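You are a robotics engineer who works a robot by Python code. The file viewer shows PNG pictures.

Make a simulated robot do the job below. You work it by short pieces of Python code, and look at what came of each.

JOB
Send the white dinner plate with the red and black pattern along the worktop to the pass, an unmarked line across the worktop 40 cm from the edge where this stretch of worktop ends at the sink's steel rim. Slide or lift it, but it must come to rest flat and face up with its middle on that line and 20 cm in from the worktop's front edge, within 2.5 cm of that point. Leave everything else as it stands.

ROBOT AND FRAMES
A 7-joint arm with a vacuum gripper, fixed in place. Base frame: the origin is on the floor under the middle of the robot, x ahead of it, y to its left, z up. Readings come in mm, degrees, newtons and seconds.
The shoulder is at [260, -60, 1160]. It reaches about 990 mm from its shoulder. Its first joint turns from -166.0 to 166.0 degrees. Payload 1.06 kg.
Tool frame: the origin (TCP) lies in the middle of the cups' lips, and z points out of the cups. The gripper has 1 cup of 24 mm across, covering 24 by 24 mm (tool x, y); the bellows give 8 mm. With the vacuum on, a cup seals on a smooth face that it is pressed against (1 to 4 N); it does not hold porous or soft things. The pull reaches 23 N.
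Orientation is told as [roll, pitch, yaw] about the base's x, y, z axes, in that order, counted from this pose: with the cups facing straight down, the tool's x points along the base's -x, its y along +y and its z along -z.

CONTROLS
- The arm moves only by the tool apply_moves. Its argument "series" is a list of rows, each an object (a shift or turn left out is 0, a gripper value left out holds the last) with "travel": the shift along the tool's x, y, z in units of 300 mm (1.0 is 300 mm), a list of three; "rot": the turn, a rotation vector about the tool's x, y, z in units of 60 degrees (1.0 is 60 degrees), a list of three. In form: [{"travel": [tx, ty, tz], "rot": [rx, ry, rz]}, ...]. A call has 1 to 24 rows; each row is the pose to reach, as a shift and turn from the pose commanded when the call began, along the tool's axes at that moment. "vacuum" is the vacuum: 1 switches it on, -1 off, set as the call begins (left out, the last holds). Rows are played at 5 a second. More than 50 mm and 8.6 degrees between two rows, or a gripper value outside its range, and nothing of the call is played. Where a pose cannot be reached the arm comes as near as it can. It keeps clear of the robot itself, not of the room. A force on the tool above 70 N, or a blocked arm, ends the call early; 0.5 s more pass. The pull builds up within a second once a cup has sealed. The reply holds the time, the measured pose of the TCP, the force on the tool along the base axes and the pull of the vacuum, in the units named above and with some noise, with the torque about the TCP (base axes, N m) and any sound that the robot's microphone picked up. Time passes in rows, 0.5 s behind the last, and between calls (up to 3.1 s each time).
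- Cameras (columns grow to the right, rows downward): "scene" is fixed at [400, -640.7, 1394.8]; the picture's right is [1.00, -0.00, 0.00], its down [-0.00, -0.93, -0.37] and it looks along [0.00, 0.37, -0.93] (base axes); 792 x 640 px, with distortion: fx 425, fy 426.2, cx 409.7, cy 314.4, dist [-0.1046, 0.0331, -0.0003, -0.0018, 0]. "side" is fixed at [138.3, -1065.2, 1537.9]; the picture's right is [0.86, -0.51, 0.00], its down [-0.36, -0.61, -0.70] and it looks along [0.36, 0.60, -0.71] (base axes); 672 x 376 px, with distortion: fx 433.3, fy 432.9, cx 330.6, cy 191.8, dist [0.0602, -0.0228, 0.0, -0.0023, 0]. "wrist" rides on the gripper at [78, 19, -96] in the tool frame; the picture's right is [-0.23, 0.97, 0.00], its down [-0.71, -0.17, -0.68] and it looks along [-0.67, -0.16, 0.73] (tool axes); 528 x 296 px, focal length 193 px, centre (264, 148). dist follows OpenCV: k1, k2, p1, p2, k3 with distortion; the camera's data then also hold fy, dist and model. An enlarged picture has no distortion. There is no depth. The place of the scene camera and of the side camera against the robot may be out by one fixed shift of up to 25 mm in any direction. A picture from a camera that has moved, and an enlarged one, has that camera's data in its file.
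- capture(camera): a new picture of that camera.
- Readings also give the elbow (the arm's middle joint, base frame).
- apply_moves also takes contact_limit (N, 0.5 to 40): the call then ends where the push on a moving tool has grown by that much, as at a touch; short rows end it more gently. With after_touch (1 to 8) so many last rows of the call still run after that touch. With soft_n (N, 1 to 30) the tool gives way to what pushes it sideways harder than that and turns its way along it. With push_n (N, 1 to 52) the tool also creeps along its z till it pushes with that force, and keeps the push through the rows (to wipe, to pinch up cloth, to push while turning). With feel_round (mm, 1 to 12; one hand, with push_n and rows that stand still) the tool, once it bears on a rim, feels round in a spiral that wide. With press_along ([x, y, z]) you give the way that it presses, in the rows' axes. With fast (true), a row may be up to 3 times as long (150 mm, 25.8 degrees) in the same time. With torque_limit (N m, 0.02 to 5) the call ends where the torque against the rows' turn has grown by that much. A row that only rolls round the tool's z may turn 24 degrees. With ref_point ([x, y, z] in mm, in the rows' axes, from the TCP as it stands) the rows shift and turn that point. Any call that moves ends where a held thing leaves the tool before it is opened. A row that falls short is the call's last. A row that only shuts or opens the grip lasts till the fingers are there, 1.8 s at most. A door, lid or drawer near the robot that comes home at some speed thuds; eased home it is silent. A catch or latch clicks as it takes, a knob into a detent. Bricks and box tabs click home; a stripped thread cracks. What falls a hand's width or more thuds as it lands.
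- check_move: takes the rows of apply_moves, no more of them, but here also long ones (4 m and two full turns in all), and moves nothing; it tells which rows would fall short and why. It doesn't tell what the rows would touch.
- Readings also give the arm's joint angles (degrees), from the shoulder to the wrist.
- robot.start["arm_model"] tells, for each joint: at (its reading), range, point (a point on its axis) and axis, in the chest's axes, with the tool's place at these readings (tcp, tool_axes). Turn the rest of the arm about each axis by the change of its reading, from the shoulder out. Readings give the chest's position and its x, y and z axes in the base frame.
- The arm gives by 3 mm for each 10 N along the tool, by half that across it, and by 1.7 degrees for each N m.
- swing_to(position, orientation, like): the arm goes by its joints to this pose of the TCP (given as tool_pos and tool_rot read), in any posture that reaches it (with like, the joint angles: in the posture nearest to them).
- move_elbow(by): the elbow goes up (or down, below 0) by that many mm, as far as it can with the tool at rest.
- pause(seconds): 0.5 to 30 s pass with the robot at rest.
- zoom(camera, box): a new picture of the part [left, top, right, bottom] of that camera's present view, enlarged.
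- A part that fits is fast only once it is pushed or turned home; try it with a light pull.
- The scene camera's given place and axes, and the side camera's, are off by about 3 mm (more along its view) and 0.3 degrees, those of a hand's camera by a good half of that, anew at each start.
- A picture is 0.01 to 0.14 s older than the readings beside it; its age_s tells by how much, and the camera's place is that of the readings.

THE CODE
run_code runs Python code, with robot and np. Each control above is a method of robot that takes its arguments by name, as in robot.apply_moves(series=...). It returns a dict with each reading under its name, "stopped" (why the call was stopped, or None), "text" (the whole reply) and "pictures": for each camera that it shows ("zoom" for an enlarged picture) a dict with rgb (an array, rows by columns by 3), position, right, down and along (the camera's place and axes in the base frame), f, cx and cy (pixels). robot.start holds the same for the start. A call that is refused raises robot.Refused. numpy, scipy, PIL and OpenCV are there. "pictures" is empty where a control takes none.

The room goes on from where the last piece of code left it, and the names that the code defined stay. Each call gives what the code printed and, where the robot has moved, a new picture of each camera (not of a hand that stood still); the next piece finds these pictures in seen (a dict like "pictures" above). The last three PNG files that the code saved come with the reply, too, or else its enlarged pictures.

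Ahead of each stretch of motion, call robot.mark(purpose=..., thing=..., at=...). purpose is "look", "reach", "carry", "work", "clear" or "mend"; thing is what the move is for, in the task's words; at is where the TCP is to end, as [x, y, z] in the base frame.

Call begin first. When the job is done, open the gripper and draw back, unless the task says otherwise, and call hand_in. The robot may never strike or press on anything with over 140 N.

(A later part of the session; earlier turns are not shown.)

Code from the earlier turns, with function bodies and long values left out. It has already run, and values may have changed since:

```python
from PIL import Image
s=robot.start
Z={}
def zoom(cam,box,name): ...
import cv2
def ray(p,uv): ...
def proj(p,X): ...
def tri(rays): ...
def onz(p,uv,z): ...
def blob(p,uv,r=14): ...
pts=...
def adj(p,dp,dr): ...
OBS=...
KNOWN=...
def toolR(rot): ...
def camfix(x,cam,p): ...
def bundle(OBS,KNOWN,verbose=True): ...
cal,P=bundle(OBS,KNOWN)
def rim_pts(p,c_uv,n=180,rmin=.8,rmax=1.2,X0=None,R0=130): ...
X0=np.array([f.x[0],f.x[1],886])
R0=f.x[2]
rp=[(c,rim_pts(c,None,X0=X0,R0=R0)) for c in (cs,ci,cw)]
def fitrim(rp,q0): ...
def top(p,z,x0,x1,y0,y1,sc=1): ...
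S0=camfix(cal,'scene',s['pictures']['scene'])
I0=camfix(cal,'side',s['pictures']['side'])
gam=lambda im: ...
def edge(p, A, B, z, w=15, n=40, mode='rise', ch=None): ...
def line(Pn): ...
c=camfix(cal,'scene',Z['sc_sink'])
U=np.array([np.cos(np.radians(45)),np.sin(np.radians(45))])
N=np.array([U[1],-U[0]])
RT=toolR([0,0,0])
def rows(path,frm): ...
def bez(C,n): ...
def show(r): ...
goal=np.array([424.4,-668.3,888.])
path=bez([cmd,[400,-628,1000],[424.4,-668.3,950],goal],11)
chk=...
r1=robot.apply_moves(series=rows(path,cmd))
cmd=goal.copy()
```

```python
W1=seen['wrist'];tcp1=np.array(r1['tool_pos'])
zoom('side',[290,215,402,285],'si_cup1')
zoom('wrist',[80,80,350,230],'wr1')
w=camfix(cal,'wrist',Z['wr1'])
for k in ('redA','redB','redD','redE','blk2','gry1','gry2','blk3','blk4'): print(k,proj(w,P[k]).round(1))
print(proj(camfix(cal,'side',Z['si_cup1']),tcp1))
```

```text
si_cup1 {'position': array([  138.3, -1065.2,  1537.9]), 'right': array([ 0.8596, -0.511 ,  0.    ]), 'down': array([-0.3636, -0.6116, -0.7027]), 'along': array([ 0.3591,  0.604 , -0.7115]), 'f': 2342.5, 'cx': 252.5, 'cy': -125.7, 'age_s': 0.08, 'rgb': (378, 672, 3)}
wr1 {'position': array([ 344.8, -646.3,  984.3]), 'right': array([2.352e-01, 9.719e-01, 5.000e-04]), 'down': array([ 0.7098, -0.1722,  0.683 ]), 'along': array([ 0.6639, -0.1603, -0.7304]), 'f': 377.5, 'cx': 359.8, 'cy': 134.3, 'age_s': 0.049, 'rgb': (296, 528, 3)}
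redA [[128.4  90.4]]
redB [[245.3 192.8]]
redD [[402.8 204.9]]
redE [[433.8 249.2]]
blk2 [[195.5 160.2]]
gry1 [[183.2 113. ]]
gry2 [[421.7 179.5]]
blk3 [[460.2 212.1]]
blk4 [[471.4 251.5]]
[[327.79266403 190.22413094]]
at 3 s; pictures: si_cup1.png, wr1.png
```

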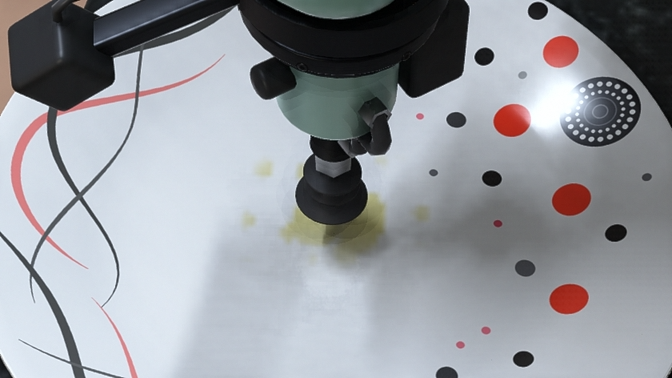

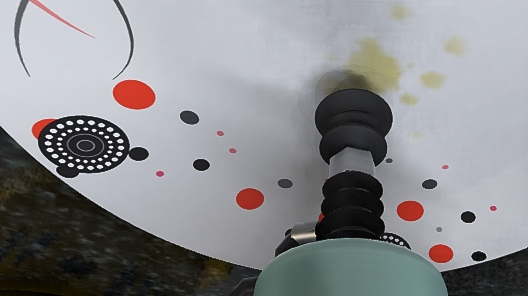

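```python
for k,uv in {'redA':(134,95),'redB':(250,199),'redD':(410,211),'redE':(441,254),'blk2':(201,165),'gry1':(189,117),'gry2':(430,184),'blk3':(468,217),'blk4':(479,256)}.items():
    OBS.append((k,'wrist',Z['wr1'],blob(Z['wr1'],uv,{'redA':28,'redB':20,'redD':17,'redE':15}.get(k,12)),1.5))
KNOWN+=[(tcp1,'side',Z['si_cup1'],np.array([332,197]),2.5),(tcp1,'wrist',Z['wr1'],np.array([353.5,116]),2.5)]
cal,P=bundle(OBS,KNOWN)
def survey(cal,zt):
    S0=camfix(cal,'scene',s['pictures']['scene']);I0=camfix(cal,'side',s['pictures']['side'])
    for nm,p in (('scene',S0),('side',I0)):
        E=edge(p,(440,-480),(1000,75),zt-10,mode='last');c,u,sd,n=line(E)
        print(' front',nm,c.round(1),np.degrees(np.arctan2(u[1],u[0])).round(2),round(sd,2),n,'n',(c@N).round(1))
    for nm,p,B in (('scene',camfix(cal,'scene',Z['sc_sink']),(1020,-265)),('side',camfix(cal,'side',Z['si_sink']),(1100,-345))):
        E=edge(p,(915,-160),B,zt,w=18);c,u,sd,n=line(E)
        print(' sink',nm,c.round(1),np.degrees(np.arctan2(u[1],u[0])).round(2),round(sd,2),n,'u',(c@U).round(1))
rp2=[(camfix(cal,c,Z[n]),u) for (c,n),(_,u) in zip((('scene','sc_plate'),('side','si_plate'),('wrist','wr_plate')),rp)]
print(fitrim(rp2,[*X0,R0]))
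w=camfix(cal,'wrist',W1);uw=rim_pts(w,None,X0=np.array([424.4,-668.3,881]),R0=127)
print(len(uw),fitrim([(w,uw)],[*X0,R0]),fitrim(rp2+[(w,uw)],[*X0,R0]))
for zt in (858,861,864): print(zt);survey(cal,zt)
```

```text
cost 18.758178203934666 145
[[ 8.86 -4.81 -1.95]
 [-1.78 -1.36  0.46]
 [-0.05  0.1   0.02]
 [ 2.06  1.21 -0.53]
 [ 0.07 -0.29  0.02]
 [ 1.03 -0.41  2.57]
 [-0.3   0.39 -0.21]]
blk1 [ 485.4 -673.9  868.6] [0.9 0.6 1.3]
blk2 [ 450.8 -741.9  870.2] [0.8 0.7 1.1]
blk3 [ 512.2 -629.6  874.6] [0.9 0.6 1.1]
blk4 [ 537.7 -626.6  882.4] [1.  0.6 1.1]
corner [ 884.3 -135.1  867.6] [7.9 7.7 7.2]
farcorner [1206.9  189.3  867. ] [17.  16.9 10. ]
gry1 [ 425.9 -733.6  868.7] [0.7 0.7 1.1]
gry2 [ 489.3 -645.4  868.9] [0.9 0.6 1.1]
gry3 [ 468.9 -661.2  868.4] [0.8 0.6 1.3]
lime [ 787.5 -281.7  890.9] [3.5 3.  3.4]
limetip [ 813.5 -237.3  892.5] [4.  3.4 3.6]
redA [ 410.  -746.2  870.4] [0.7 0.7 1.1]
redB [ 476.5 -729.8  871.6] [0.9 0.6 1.1]
redC [ 502.7 -697.2  871.2] [0.9 0.6 1.3]
redD [ 505.6 -657.1  870.5] [0.9 0.6 1.1]
redE [ 534.7 -645.7  880.2] [1.  0.6 1.1]
(array([ 424.25762419, -665.52758201,  882.77466035,  125.62185879]), np.float64(1.0872322982631204))
91 (array([ 3.46459896e+02, -6.45636267e+02,  9.82143925e+02,  1.65238519e-05]), np.float64(6.169481167846082e-07)) (array([ 424.264509  , -665.51701318,  882.87635775,  125.60148585]), np.float64(1.0098481763641292))
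858
 front scene [ 717.1 -199.6] 45.1 0.16 40 n 648.2
 front side [ 716.9 -199.4] 45.07 0.34 40 n 648.0
 sink scene [ 966.6 -213.4] -44.63 3.11 40 u 532.6
 sink side [1009.4 -250.6] -44.05 2.19 40 u 536.5
861
 front scene [ 717.5 -200. ] 45.11 0.17 40 n 648.7
 front side [ 717.6 -200. ] 45.07 0.32 40 n 648.8
 sink scene [ 964.1 -215.9] -45.4 2.6 40 u 529.0
 sink side [1005.9 -254.1] -44.18 1.53 40 u 531.7
864
 front scene [ 717.9 -200.3] 45.1 0.14 40 n 649.3
 front side [ 718.2 -200.7] 45.07 0.3 40 n 649.7
 sink scene [ 961.7 -218.3] -44.82 0.86 40 u 525.7
 sink side [1002.4 -257.6] -44.4 0.13 40 u 526.6
at 3 s; pictures: none, as the robot has not moved
```

```python
path=[cmd+[0.4*f,0,-28*f] for f in np.linspace(0,1,9)[1:]]
r2=robot.apply_moves(series=[dict(r,vacuum=1) for r in rows(path,cmd)],contact_limit=3.0) if False else None
try:
    r2=robot.apply_moves(series=rows(path,cmd),vacuum=1,contact_limit=3.0)
except Exception as e:
    print('refused',e)
if r2: print(r2['text'])
```

```text
time: 5.5
tool_pos: [424.2, -666.4, 866.5]
tool_rot: [0.2, 0.1, 0.0]
force: [0.0, 0.4, -2.2]
wrist_torque: [-0.01, 0.01, -0.02]
pull: 23.3
joint angles: [70.8, 58.8, 3.2, 85.6, -4.8, 35.9, -65.3]
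elbow: [384.9, -414.7, 1341.0]
joints allow a turn about the tool's z of: [280.0, -150.0]
chest position: [261.8, -1.6, 1159.8]
chest axes: [[1.0, 0.0, -0.0007], [0.0, 1.0, 0.0009], [0.0007, -0.0009, 1.0]]
stopped in row 8: the force on the tool changed by as much as was asked; the commanded pose now lies on the row's line, as far along as the tool got
at 5 s; pictures: scene, wrist, side
```

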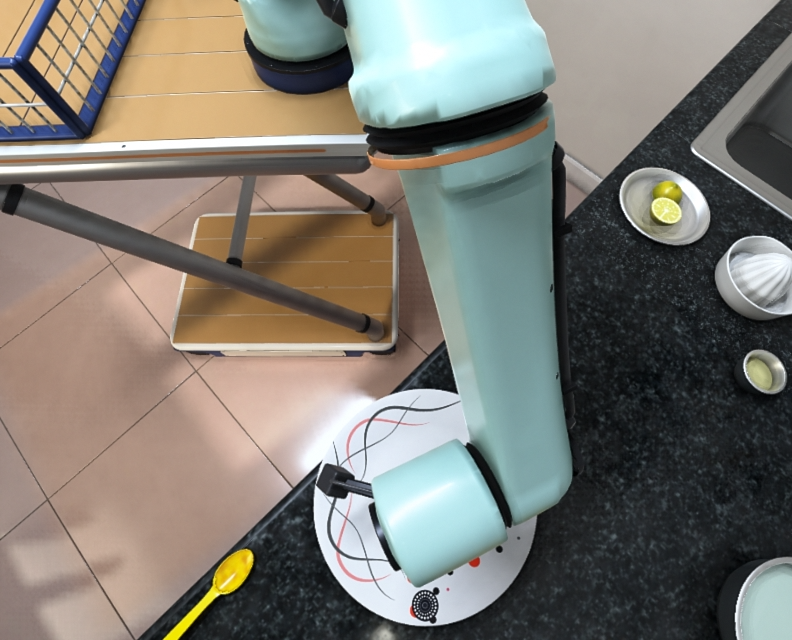

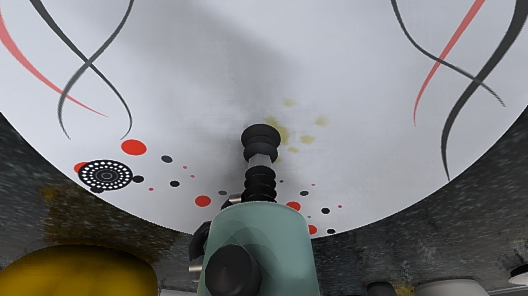

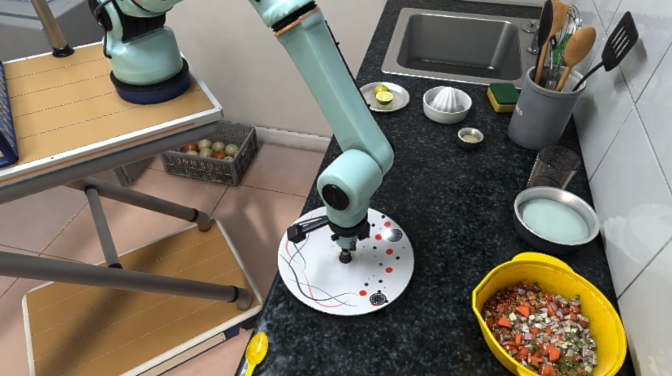

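```python
A=np.array(r2['tool_pos']);T=np.r_[133*U+851*N,A[2]];print(T)
robot.mark(purpose='carry',thing='white dinner plate with the red and black pattern',at=T.round(1).tolist())
n=22;path=[]
sm=lambda x:(lambda t:t*t*(3-2*t))(np.clip(x,0,1))
for i in range(1,n+1):
    h=sm((i-3)/(n-3));z=28*sm(i/6)-12*sm((i-16)/6)
    path.append(A+(T-A)*h+[0,0,z])
r3=robot.apply_moves(series=rows(path,A));print(r3['text'])
```

```text
[ 695.79307269 -507.70266889  866.5       ]
time: 10.3
tool_pos: [694.6, -507.7, 885.4]
tool_rot: [0.3, 0.2, 0.0]
force: [0.7, -0.5, -2.9]
wrist_torque: [0.03, 0.02, 0.0]
pull: 23.1
joint angles: [40.4, 56.8, 1.2, 86.4, -1.7, 37.0, -38.4]
elbow: [537.4, -298.3, 1354.0]
joints allow a turn about the tool's z of: [250.0, -180.0]
chest position: [261.9, -1.3, 1159.8]
chest axes: [[1.0, 0.0, -0.0009], [0.0, 1.0, 0.0006], [0.0009, -0.0006, 1.0]]
at 10 s; pictures: scene, wrist, side
```

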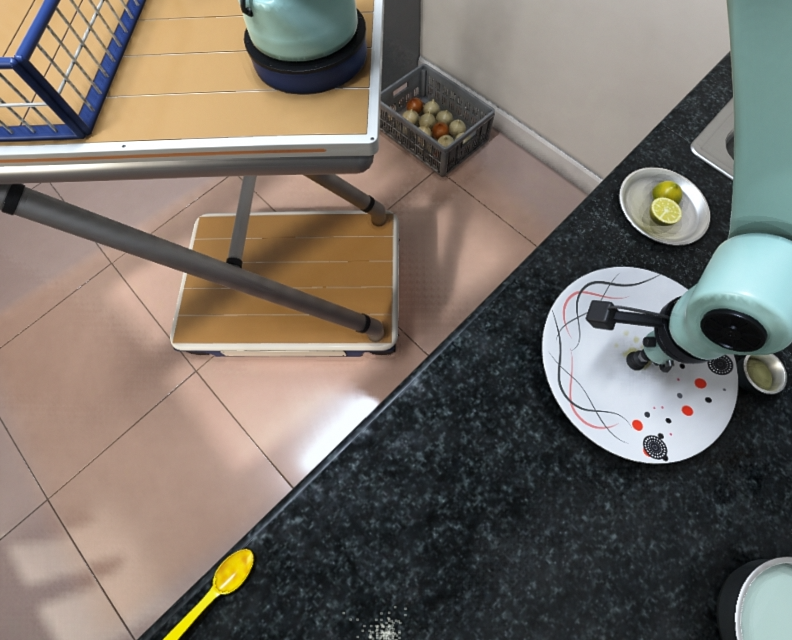

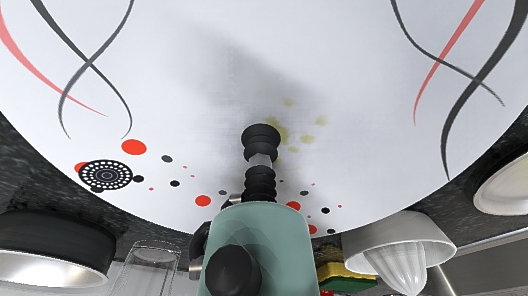

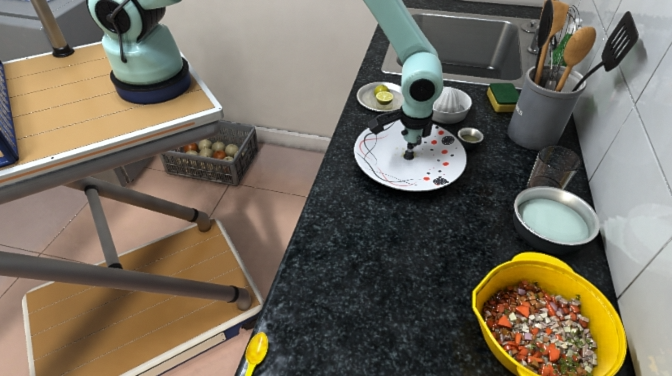

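```python
tcp3=np.array(r3['tool_pos']);D=tcp3-A
zoom('scene',[530,255,760,475],'sc3');zoom('side',[340,100,490,200],'si3')
for c,n in (('scene','sc3'),('side','si3')):
    p=camfix(cal,c,Z[n]);print(c,'tcp',proj(p,tcp3).round(1))
    for k in pts: print(' ',k,proj(p,P[k]+D).round(1))
```

```text
sc3 {'position': array([ 400. , -640.7, 1394.8]), 'right': array([ 1.    , -0.0029,  0.    ]), 'down': array([-0.0027, -0.9279, -0.3728]), 'along': array([ 0.0011,  0.3728, -0.9279]), 'f': 1149.0, 'cx': -280.8, 'cy': 170.9, 'age_s': 0.076, 'rgb': (639, 792, 3)}
si3 {'position': array([  138.3, -1065.2,  1537.9]), 'right': array([ 0.8596, -0.511 ,  0.    ]), 'down': array([-0.3636, -0.6116, -0.7027]), 'along': array([ 0.3591,  0.604 , -0.7115]), 'f': 1639.5, 'cx': 18.0, 'cy': 346.5, 'age_s': 0.085, 'rgb': (378, 672, 3)}
scene tcp [[352.  300.2]]
  redA [[362.2 479.4]]
  redB [[510.2 439.6]]
  redC [[549.8 364.6]]
  redD [[531.2 277.6]]
  redE [[603.1 246.9]]
  blk1 [[493.6 314.7]]
  blk2 [[455.2 469. ]]
  gry1 [[390.8 449.8]]
  gry2 [[486.8 254.1]]
  blk3 [[535.4 217.4]]
  blk4 [[601.2 205.3]]
  gry3 [[450.1 287.8]]
side tcp [[313.7 214. ]]
  redA [[381. 295.]]
  redB [[450.8 238.3]]
  redC [[447.7 194. ]]
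  redD [[408.2 158. ]]
  redE [[434.6 121.7]]
  blk1 [[400.2 185.5]]
  blk2 [[430.6 266.7]]
  gry1 [[387.9 274.9]]
  gry2 [[375.7 158.2]]
  blk3 [[389.1 126.3]]
  blk4 [[419.1 101.7]]
  gry3 [[366.3 183.1]]
at 10 s; pictures: sc3.png, si3.png
```

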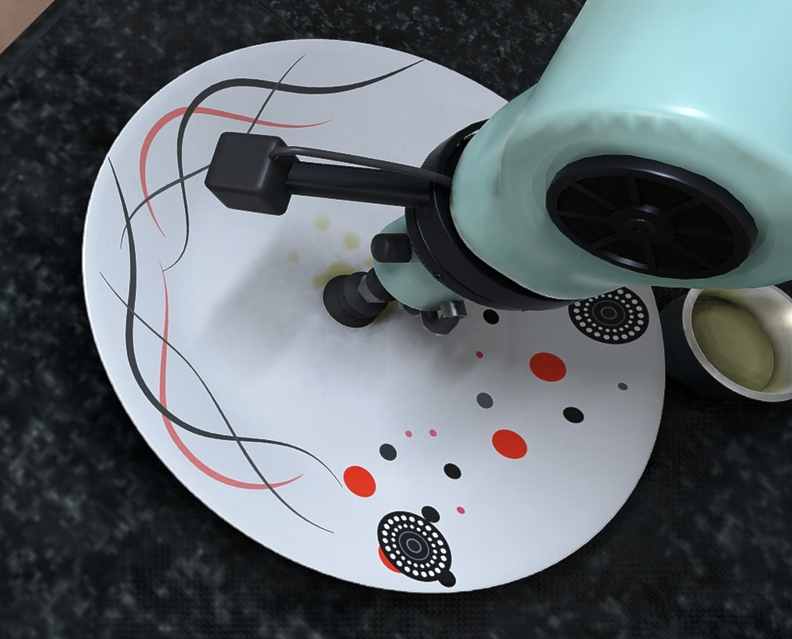

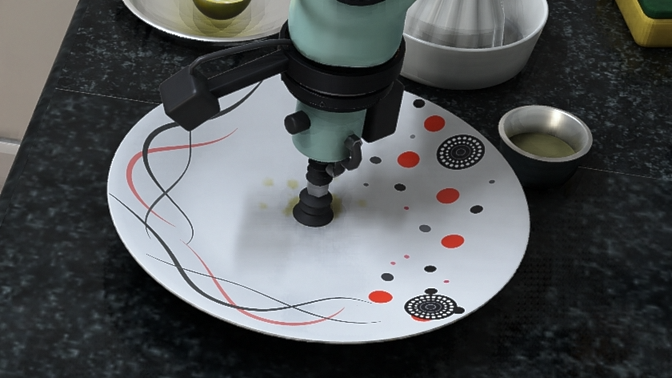

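```python
def hp(im):
    g=im.astype(np.float32).mean(2);return cv2.GaussianBlur(g,(0,0),1.5)-cv2.GaussianBlur(g,(0,0),8)
S0=camfix(cal,'scene',s['pictures']['scene']);I0=camfix(cal,'side',s['pictures']['side'])
for nm,(cx,cy) in {'a':(620,-560),'b':(700,-420),'c':(760,-620),'d':(900,-255),'e':(700,-290)}.items():
    h=22 if nm in 'de' else 45
    best=[]
    for z in np.arange(850,876,1.):
        a=hp(top(S0,z,cx-h,cx+h,cy-h,cy+h));b=hp(top(I0,z,cx-h-4,cx+h+4,cy-h-4,cy+h+4))
        m=cv2.matchTemplate(b,a,cv2.TM_CCOEFF_NORMED);i=np.unravel_index(m.argmax(),m.shape)
        best.append((np.hypot(i[0]-4,i[1]-4)+(m.max()<.4)*9,z,round(float(m.max()),2),i))
    print(nm,sorted(best)[:3])
p=camfix(cal,'side',Z['si3'])
for uv in [(55,88),(155,103),(580,167),(670,180)]:
    X=onz(p,uv,862);print('seam',(X[:2]@U).round(1),(X[:2]@N).round(1))
print('plate now u,n',tcp3[:2]@U,tcp3[:2]@N)
```

```text
a [(np.float64(0.0), np.float64(864.0), 0.95, (np.int64(4), np.int64(4))), (np.float64(0.0), np.float64(865.0), 0.96, (np.int64(4), np.int64(4))), (np.float64(1.0), np.float64(866.0), 0.96, (np.int64(5), np.int64(4)))]
b [(np.float64(0.0), np.float64(865.0), 0.93, (np.int64(4), np.int64(4))), (np.float64(1.0), np.float64(866.0), 0.92, (np.int64(5), np.int64(4))), (np.float64(1.0), np.float64(867.0), 0.93, (np.int64(5), np.int64(4)))]
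c [(np.float64(0.0), np.float64(866.0), 0.88, (np.int64(4), np.int64(4))), (np.float64(1.0), np.float64(865.0), 0.89, (np.int64(4), np.int64(5))), (np.float64(1.0), np.float64(867.0), 0.89, (np.int64(5), np.int64(4)))]
d [(np.float64(1.0), np.float64(866.0), 0.77, (np.int64(4), np.int64(5))), (np.float64(1.4142135623730951), np.float64(867.0), 0.71, (np.int64(5), np.int64(5))), (np.float64(1.4142135623730951), np.float64(868.0), 0.55, (np.int64(5), np.int64(5)))]
e [(np.float64(0.0), np.float64(864.0), 0.86, (np.int64(4), np.int64(4))), (np.float64(0.0), np.float64(865.0), 0.85, (np.int64(4), np.int64(4))), (np.float64(1.0), np.float64(863.0), 0.86, (np.int64(4), np.int64(5)))]
seam 248.6 661.1
seam 249.1 730.9
seam 251.0 1012.1
seam 251.9 1068.6
plate now u,n 132.15825740376582 850.1544830205861
at 10 s; pictures: none, as the robot has not moved
```

```python
T2=np.r_[127.5*U+850*N,866.5];print(T2)
robot.mark(purpose='carry',thing='white dinner plate with the red and black pattern',at=T2.round(1).tolist())
dxy=np.r_[T2[:2]-tcp3[:2],0]
path=[tcp3+dxy*min(1,i/3)+[0,0,-z] for i,z in enumerate([4,8,12,15,17,19,21,23,25],1)]
r4=robot.apply_moves(series=rows(path,tcp3),contact_limit=3.5);print(r4['text'])
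```

```text
[ 691.19687861 -510.88464941  866.5       ]
time: 12.4
tool_pos: [691.8, -511.1, 867.2]
tool_rot: [0.2, 0.1, 0.0]
force: [0.5, 1.0, -1.2]
wrist_torque: [-0.01, 0.02, -0.01]
pull: 22.6
joint angles: [40.8, 58.7, 1.3, 85.9, -1.8, 35.6, -38.7]
elbow: [540.9, -303.2, 1338.5]
joints allow a turn about the tool's z of: [250.0, -180.0]
chest position: [261.9, -1.3, 1159.8]
chest axes: [[1.0, 0.0, -0.0009], [0.0, 1.0, 0.0006], [0.0009, -0.0006, 1.0]]
stopped in row 8: the force on the tool changed by as much as was asked; the commanded pose now lies on the row's line, as far along as the tool got
at 12 s; pictures: scene, wrist, side
```

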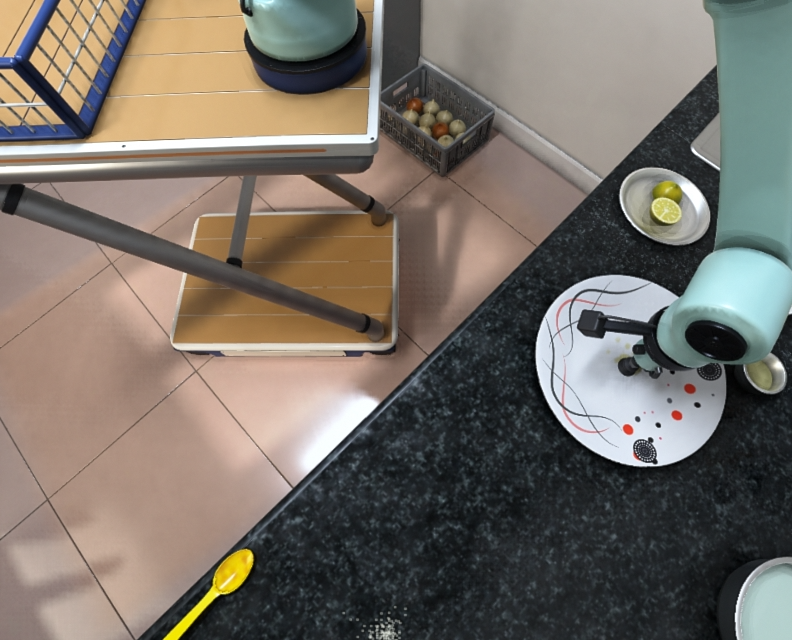

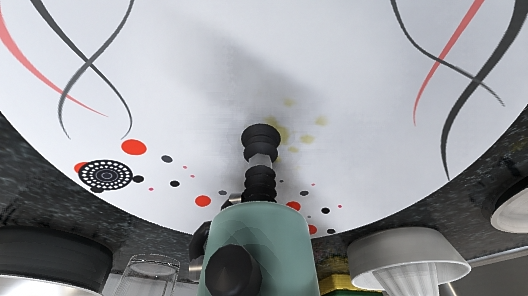

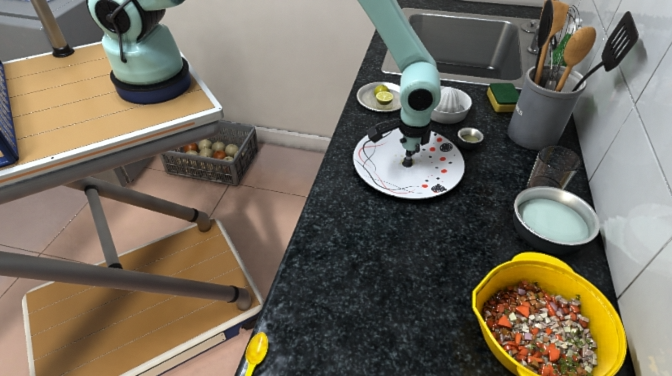

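```python
B=np.array(r4['tool_pos']);G=np.array([615.,-425,1020])
robot.mark(purpose='clear',thing='white dinner plate with the red and black pattern',at=G.tolist())
r5=robot.apply_moves(series=[{'travel':[0,0,0],'rot':[0,0,0]}]*2,vacuum=-1);show(r5)
if r5['pull']<1.0:
    path=bez([B,B+[0,0,80],B+[-25,28,125],G],10)
    r6=robot.apply_moves(series=rows(path,B));print(r6['text'])
```

```text
{'stopped': None, 'time': 13.1, 'tool_pos': [691.4, -513.1, 865.6], 'tool_rot': [0.3, 0.2, 0.0], 'force': [0.0, -0.5, 0.1], 'wrist_torque': [0.01, 0.01, 0.01], 'pull': 0.1, 'joint angles': [40.9, 58.8, 1.3, 85.6, -1.9, 35.8, -38.7], 'elbow': [541.6, -304.7, 1339.1]}
time: 15.6
tool_pos: [614.3, -425.9, 1017.2]
tool_rot: [0.3, 0.2, 0.0]
force: [0.0, -0.1, -1.1]
wrist_torque: [0.01, 0.01, -0.04]
pull: 0.0
joint angles: [37.5, 32.4, -0.9, 111.0, 0.8, 36.8, -38.8]
elbow: [462.4, -214.4, 1487.1]
joints allow a turn about the tool's z of: [260.0, -190.0]
chest position: [262.1, -1.6, 1159.7]
chest axes: [[1.0, 0.0, -0.0011], [0.0, 1.0, 0.0009], [0.0011, -0.0009, 1.0]]
at 16 s; pictures: scene, wrist, side
```

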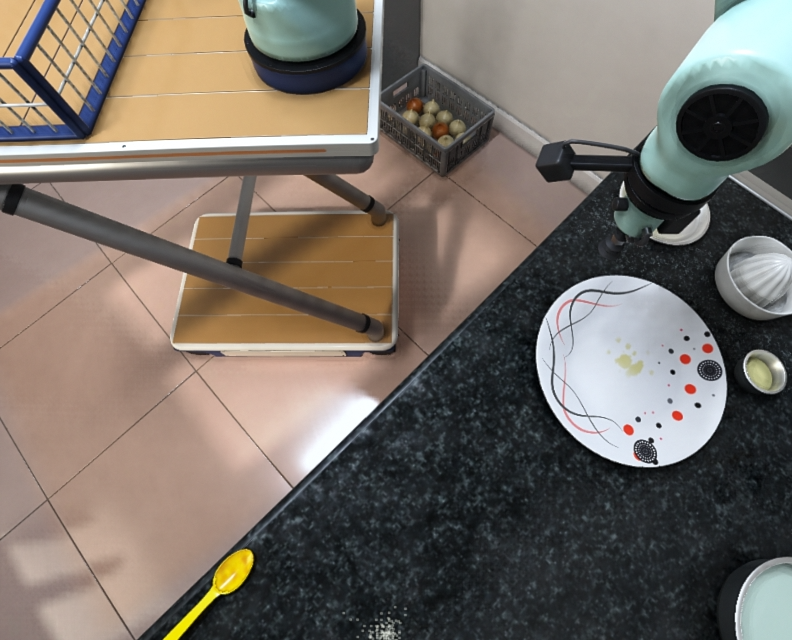

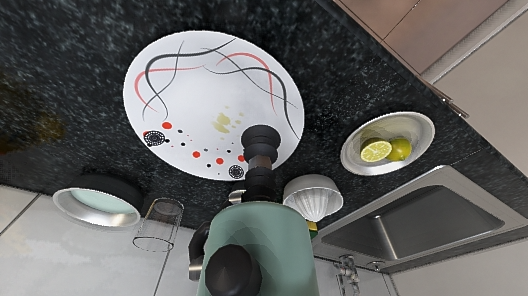

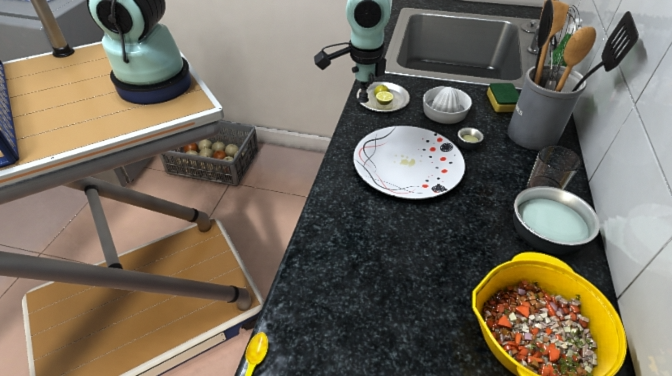

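```python
fin={c:seen[c] for c in seen}
zoom('scene',[525,265,740,475],'sc5');zoom('side',[340,110,490,210],'si5')
Xg=np.array([691.5,-511.5,883])
rp5=[(p,rim_pts(p,None,X0=Xg,R0=125.6)) for p in (camfix(cal,'scene',Z['sc5']),camfix(cal,'side',Z['si5']))]
q,sd=fitrim(rp5,[*Xg,125.6]);print(q.round(1),sd,[len(u) for _,u in rp5]);print('u,n',q[:2]@U,q[:2]@N)
survey(cal,864.5)
w=camfix(cal,'wrist',fin['wrist'])
t=top(w,864.5,480,1100,-720,-40,1.3)
Image.fromarray(gam(t)).save('top_w.png')
for uv in [(440,165.5),(400,186),(370,202),(330,225)]: print('wrist rim u',(onz(w,uv,864.5)[:2]@U).round(1))
d=np.abs(fin['side']['rgb'].astype(int)-s['pictures']['side']['rgb']).max(2)
Image.fromarray(np.clip(d*3,0,255).astype(np.uint8)).save('diff_side.png')
```

```text
sc5 {'position': array([ 400. , -640.7, 1394.8]), 'right': array([ 1.    , -0.0029,  0.    ]), 'down': array([-0.0027, -0.9279, -0.3728]), 'along': array([ 0.0011,  0.3728, -0.9279]), 'f': 1209.5, 'cx': -275.6, 'cy': 148.9, 'age_s': 0.105, 'rgb': (639, 792, 3)}
si5 {'position': array([  138.3, -1065.2,  1537.9]), 'right': array([ 0.8596, -0.511 ,  0.    ]), 'down': array([-0.3636, -0.6116, -0.7027]), 'along': array([ 0.3591,  0.604 , -0.7115]), 'f': 1636.9, 'cx': 18.7, 'cy': 308.7, 'age_s': 0.114, 'rgb': (378, 672, 3)}
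[ 690.9 -510.7  883.   125.7] 0.32364139340764403 [180, 180]
u,n 127.40644640590452 849.6497566955011
 front scene [ 717.9 -200.4] 45.11 0.15 40 n 649.4
 front side [ 718.3 -200.8] 45.07 0.3 40 n 649.9
 sink scene [ 961.3 -218.7] -44.81 0.83 40 u 525.0
 sink side [1001.8 -258.2] -44.39 0.14 40 u 525.7
wrist rim u 532.5
wrist rim u 528.9
wrist rim u 528.0
wrist rim u 533.8
at 16 s; pictures: si5.png, top_w.png, diff_side.png
```

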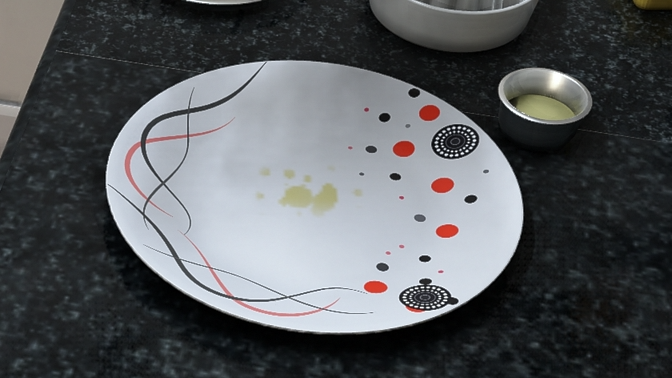

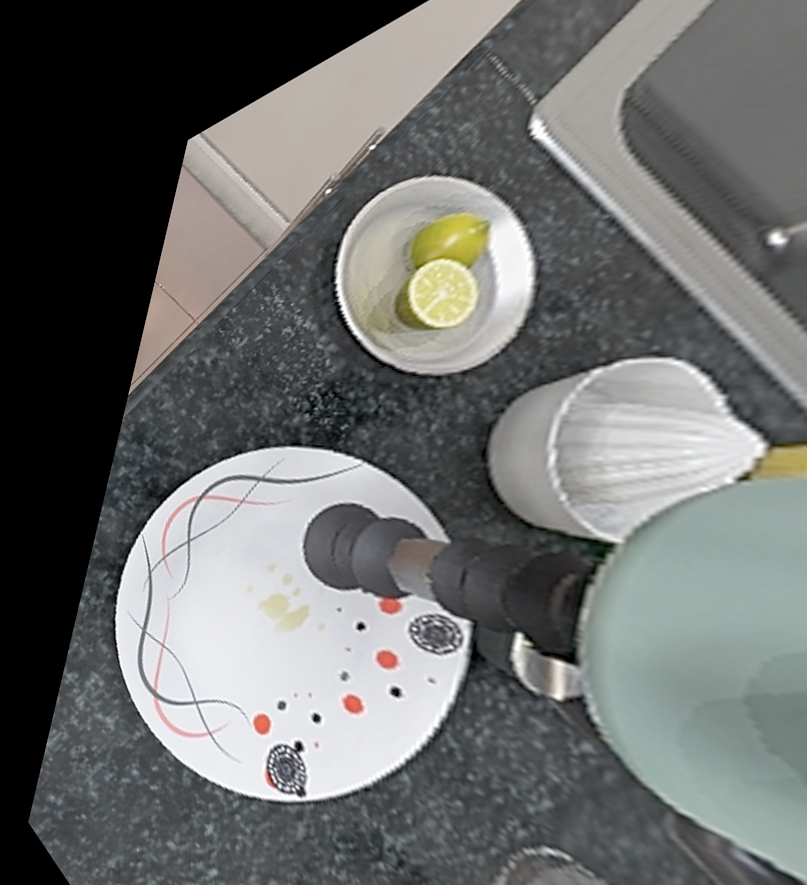

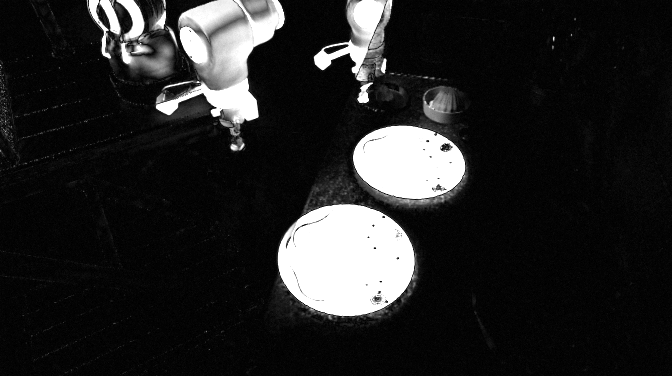

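Request:
hand_in()

```text
Handed in.
```

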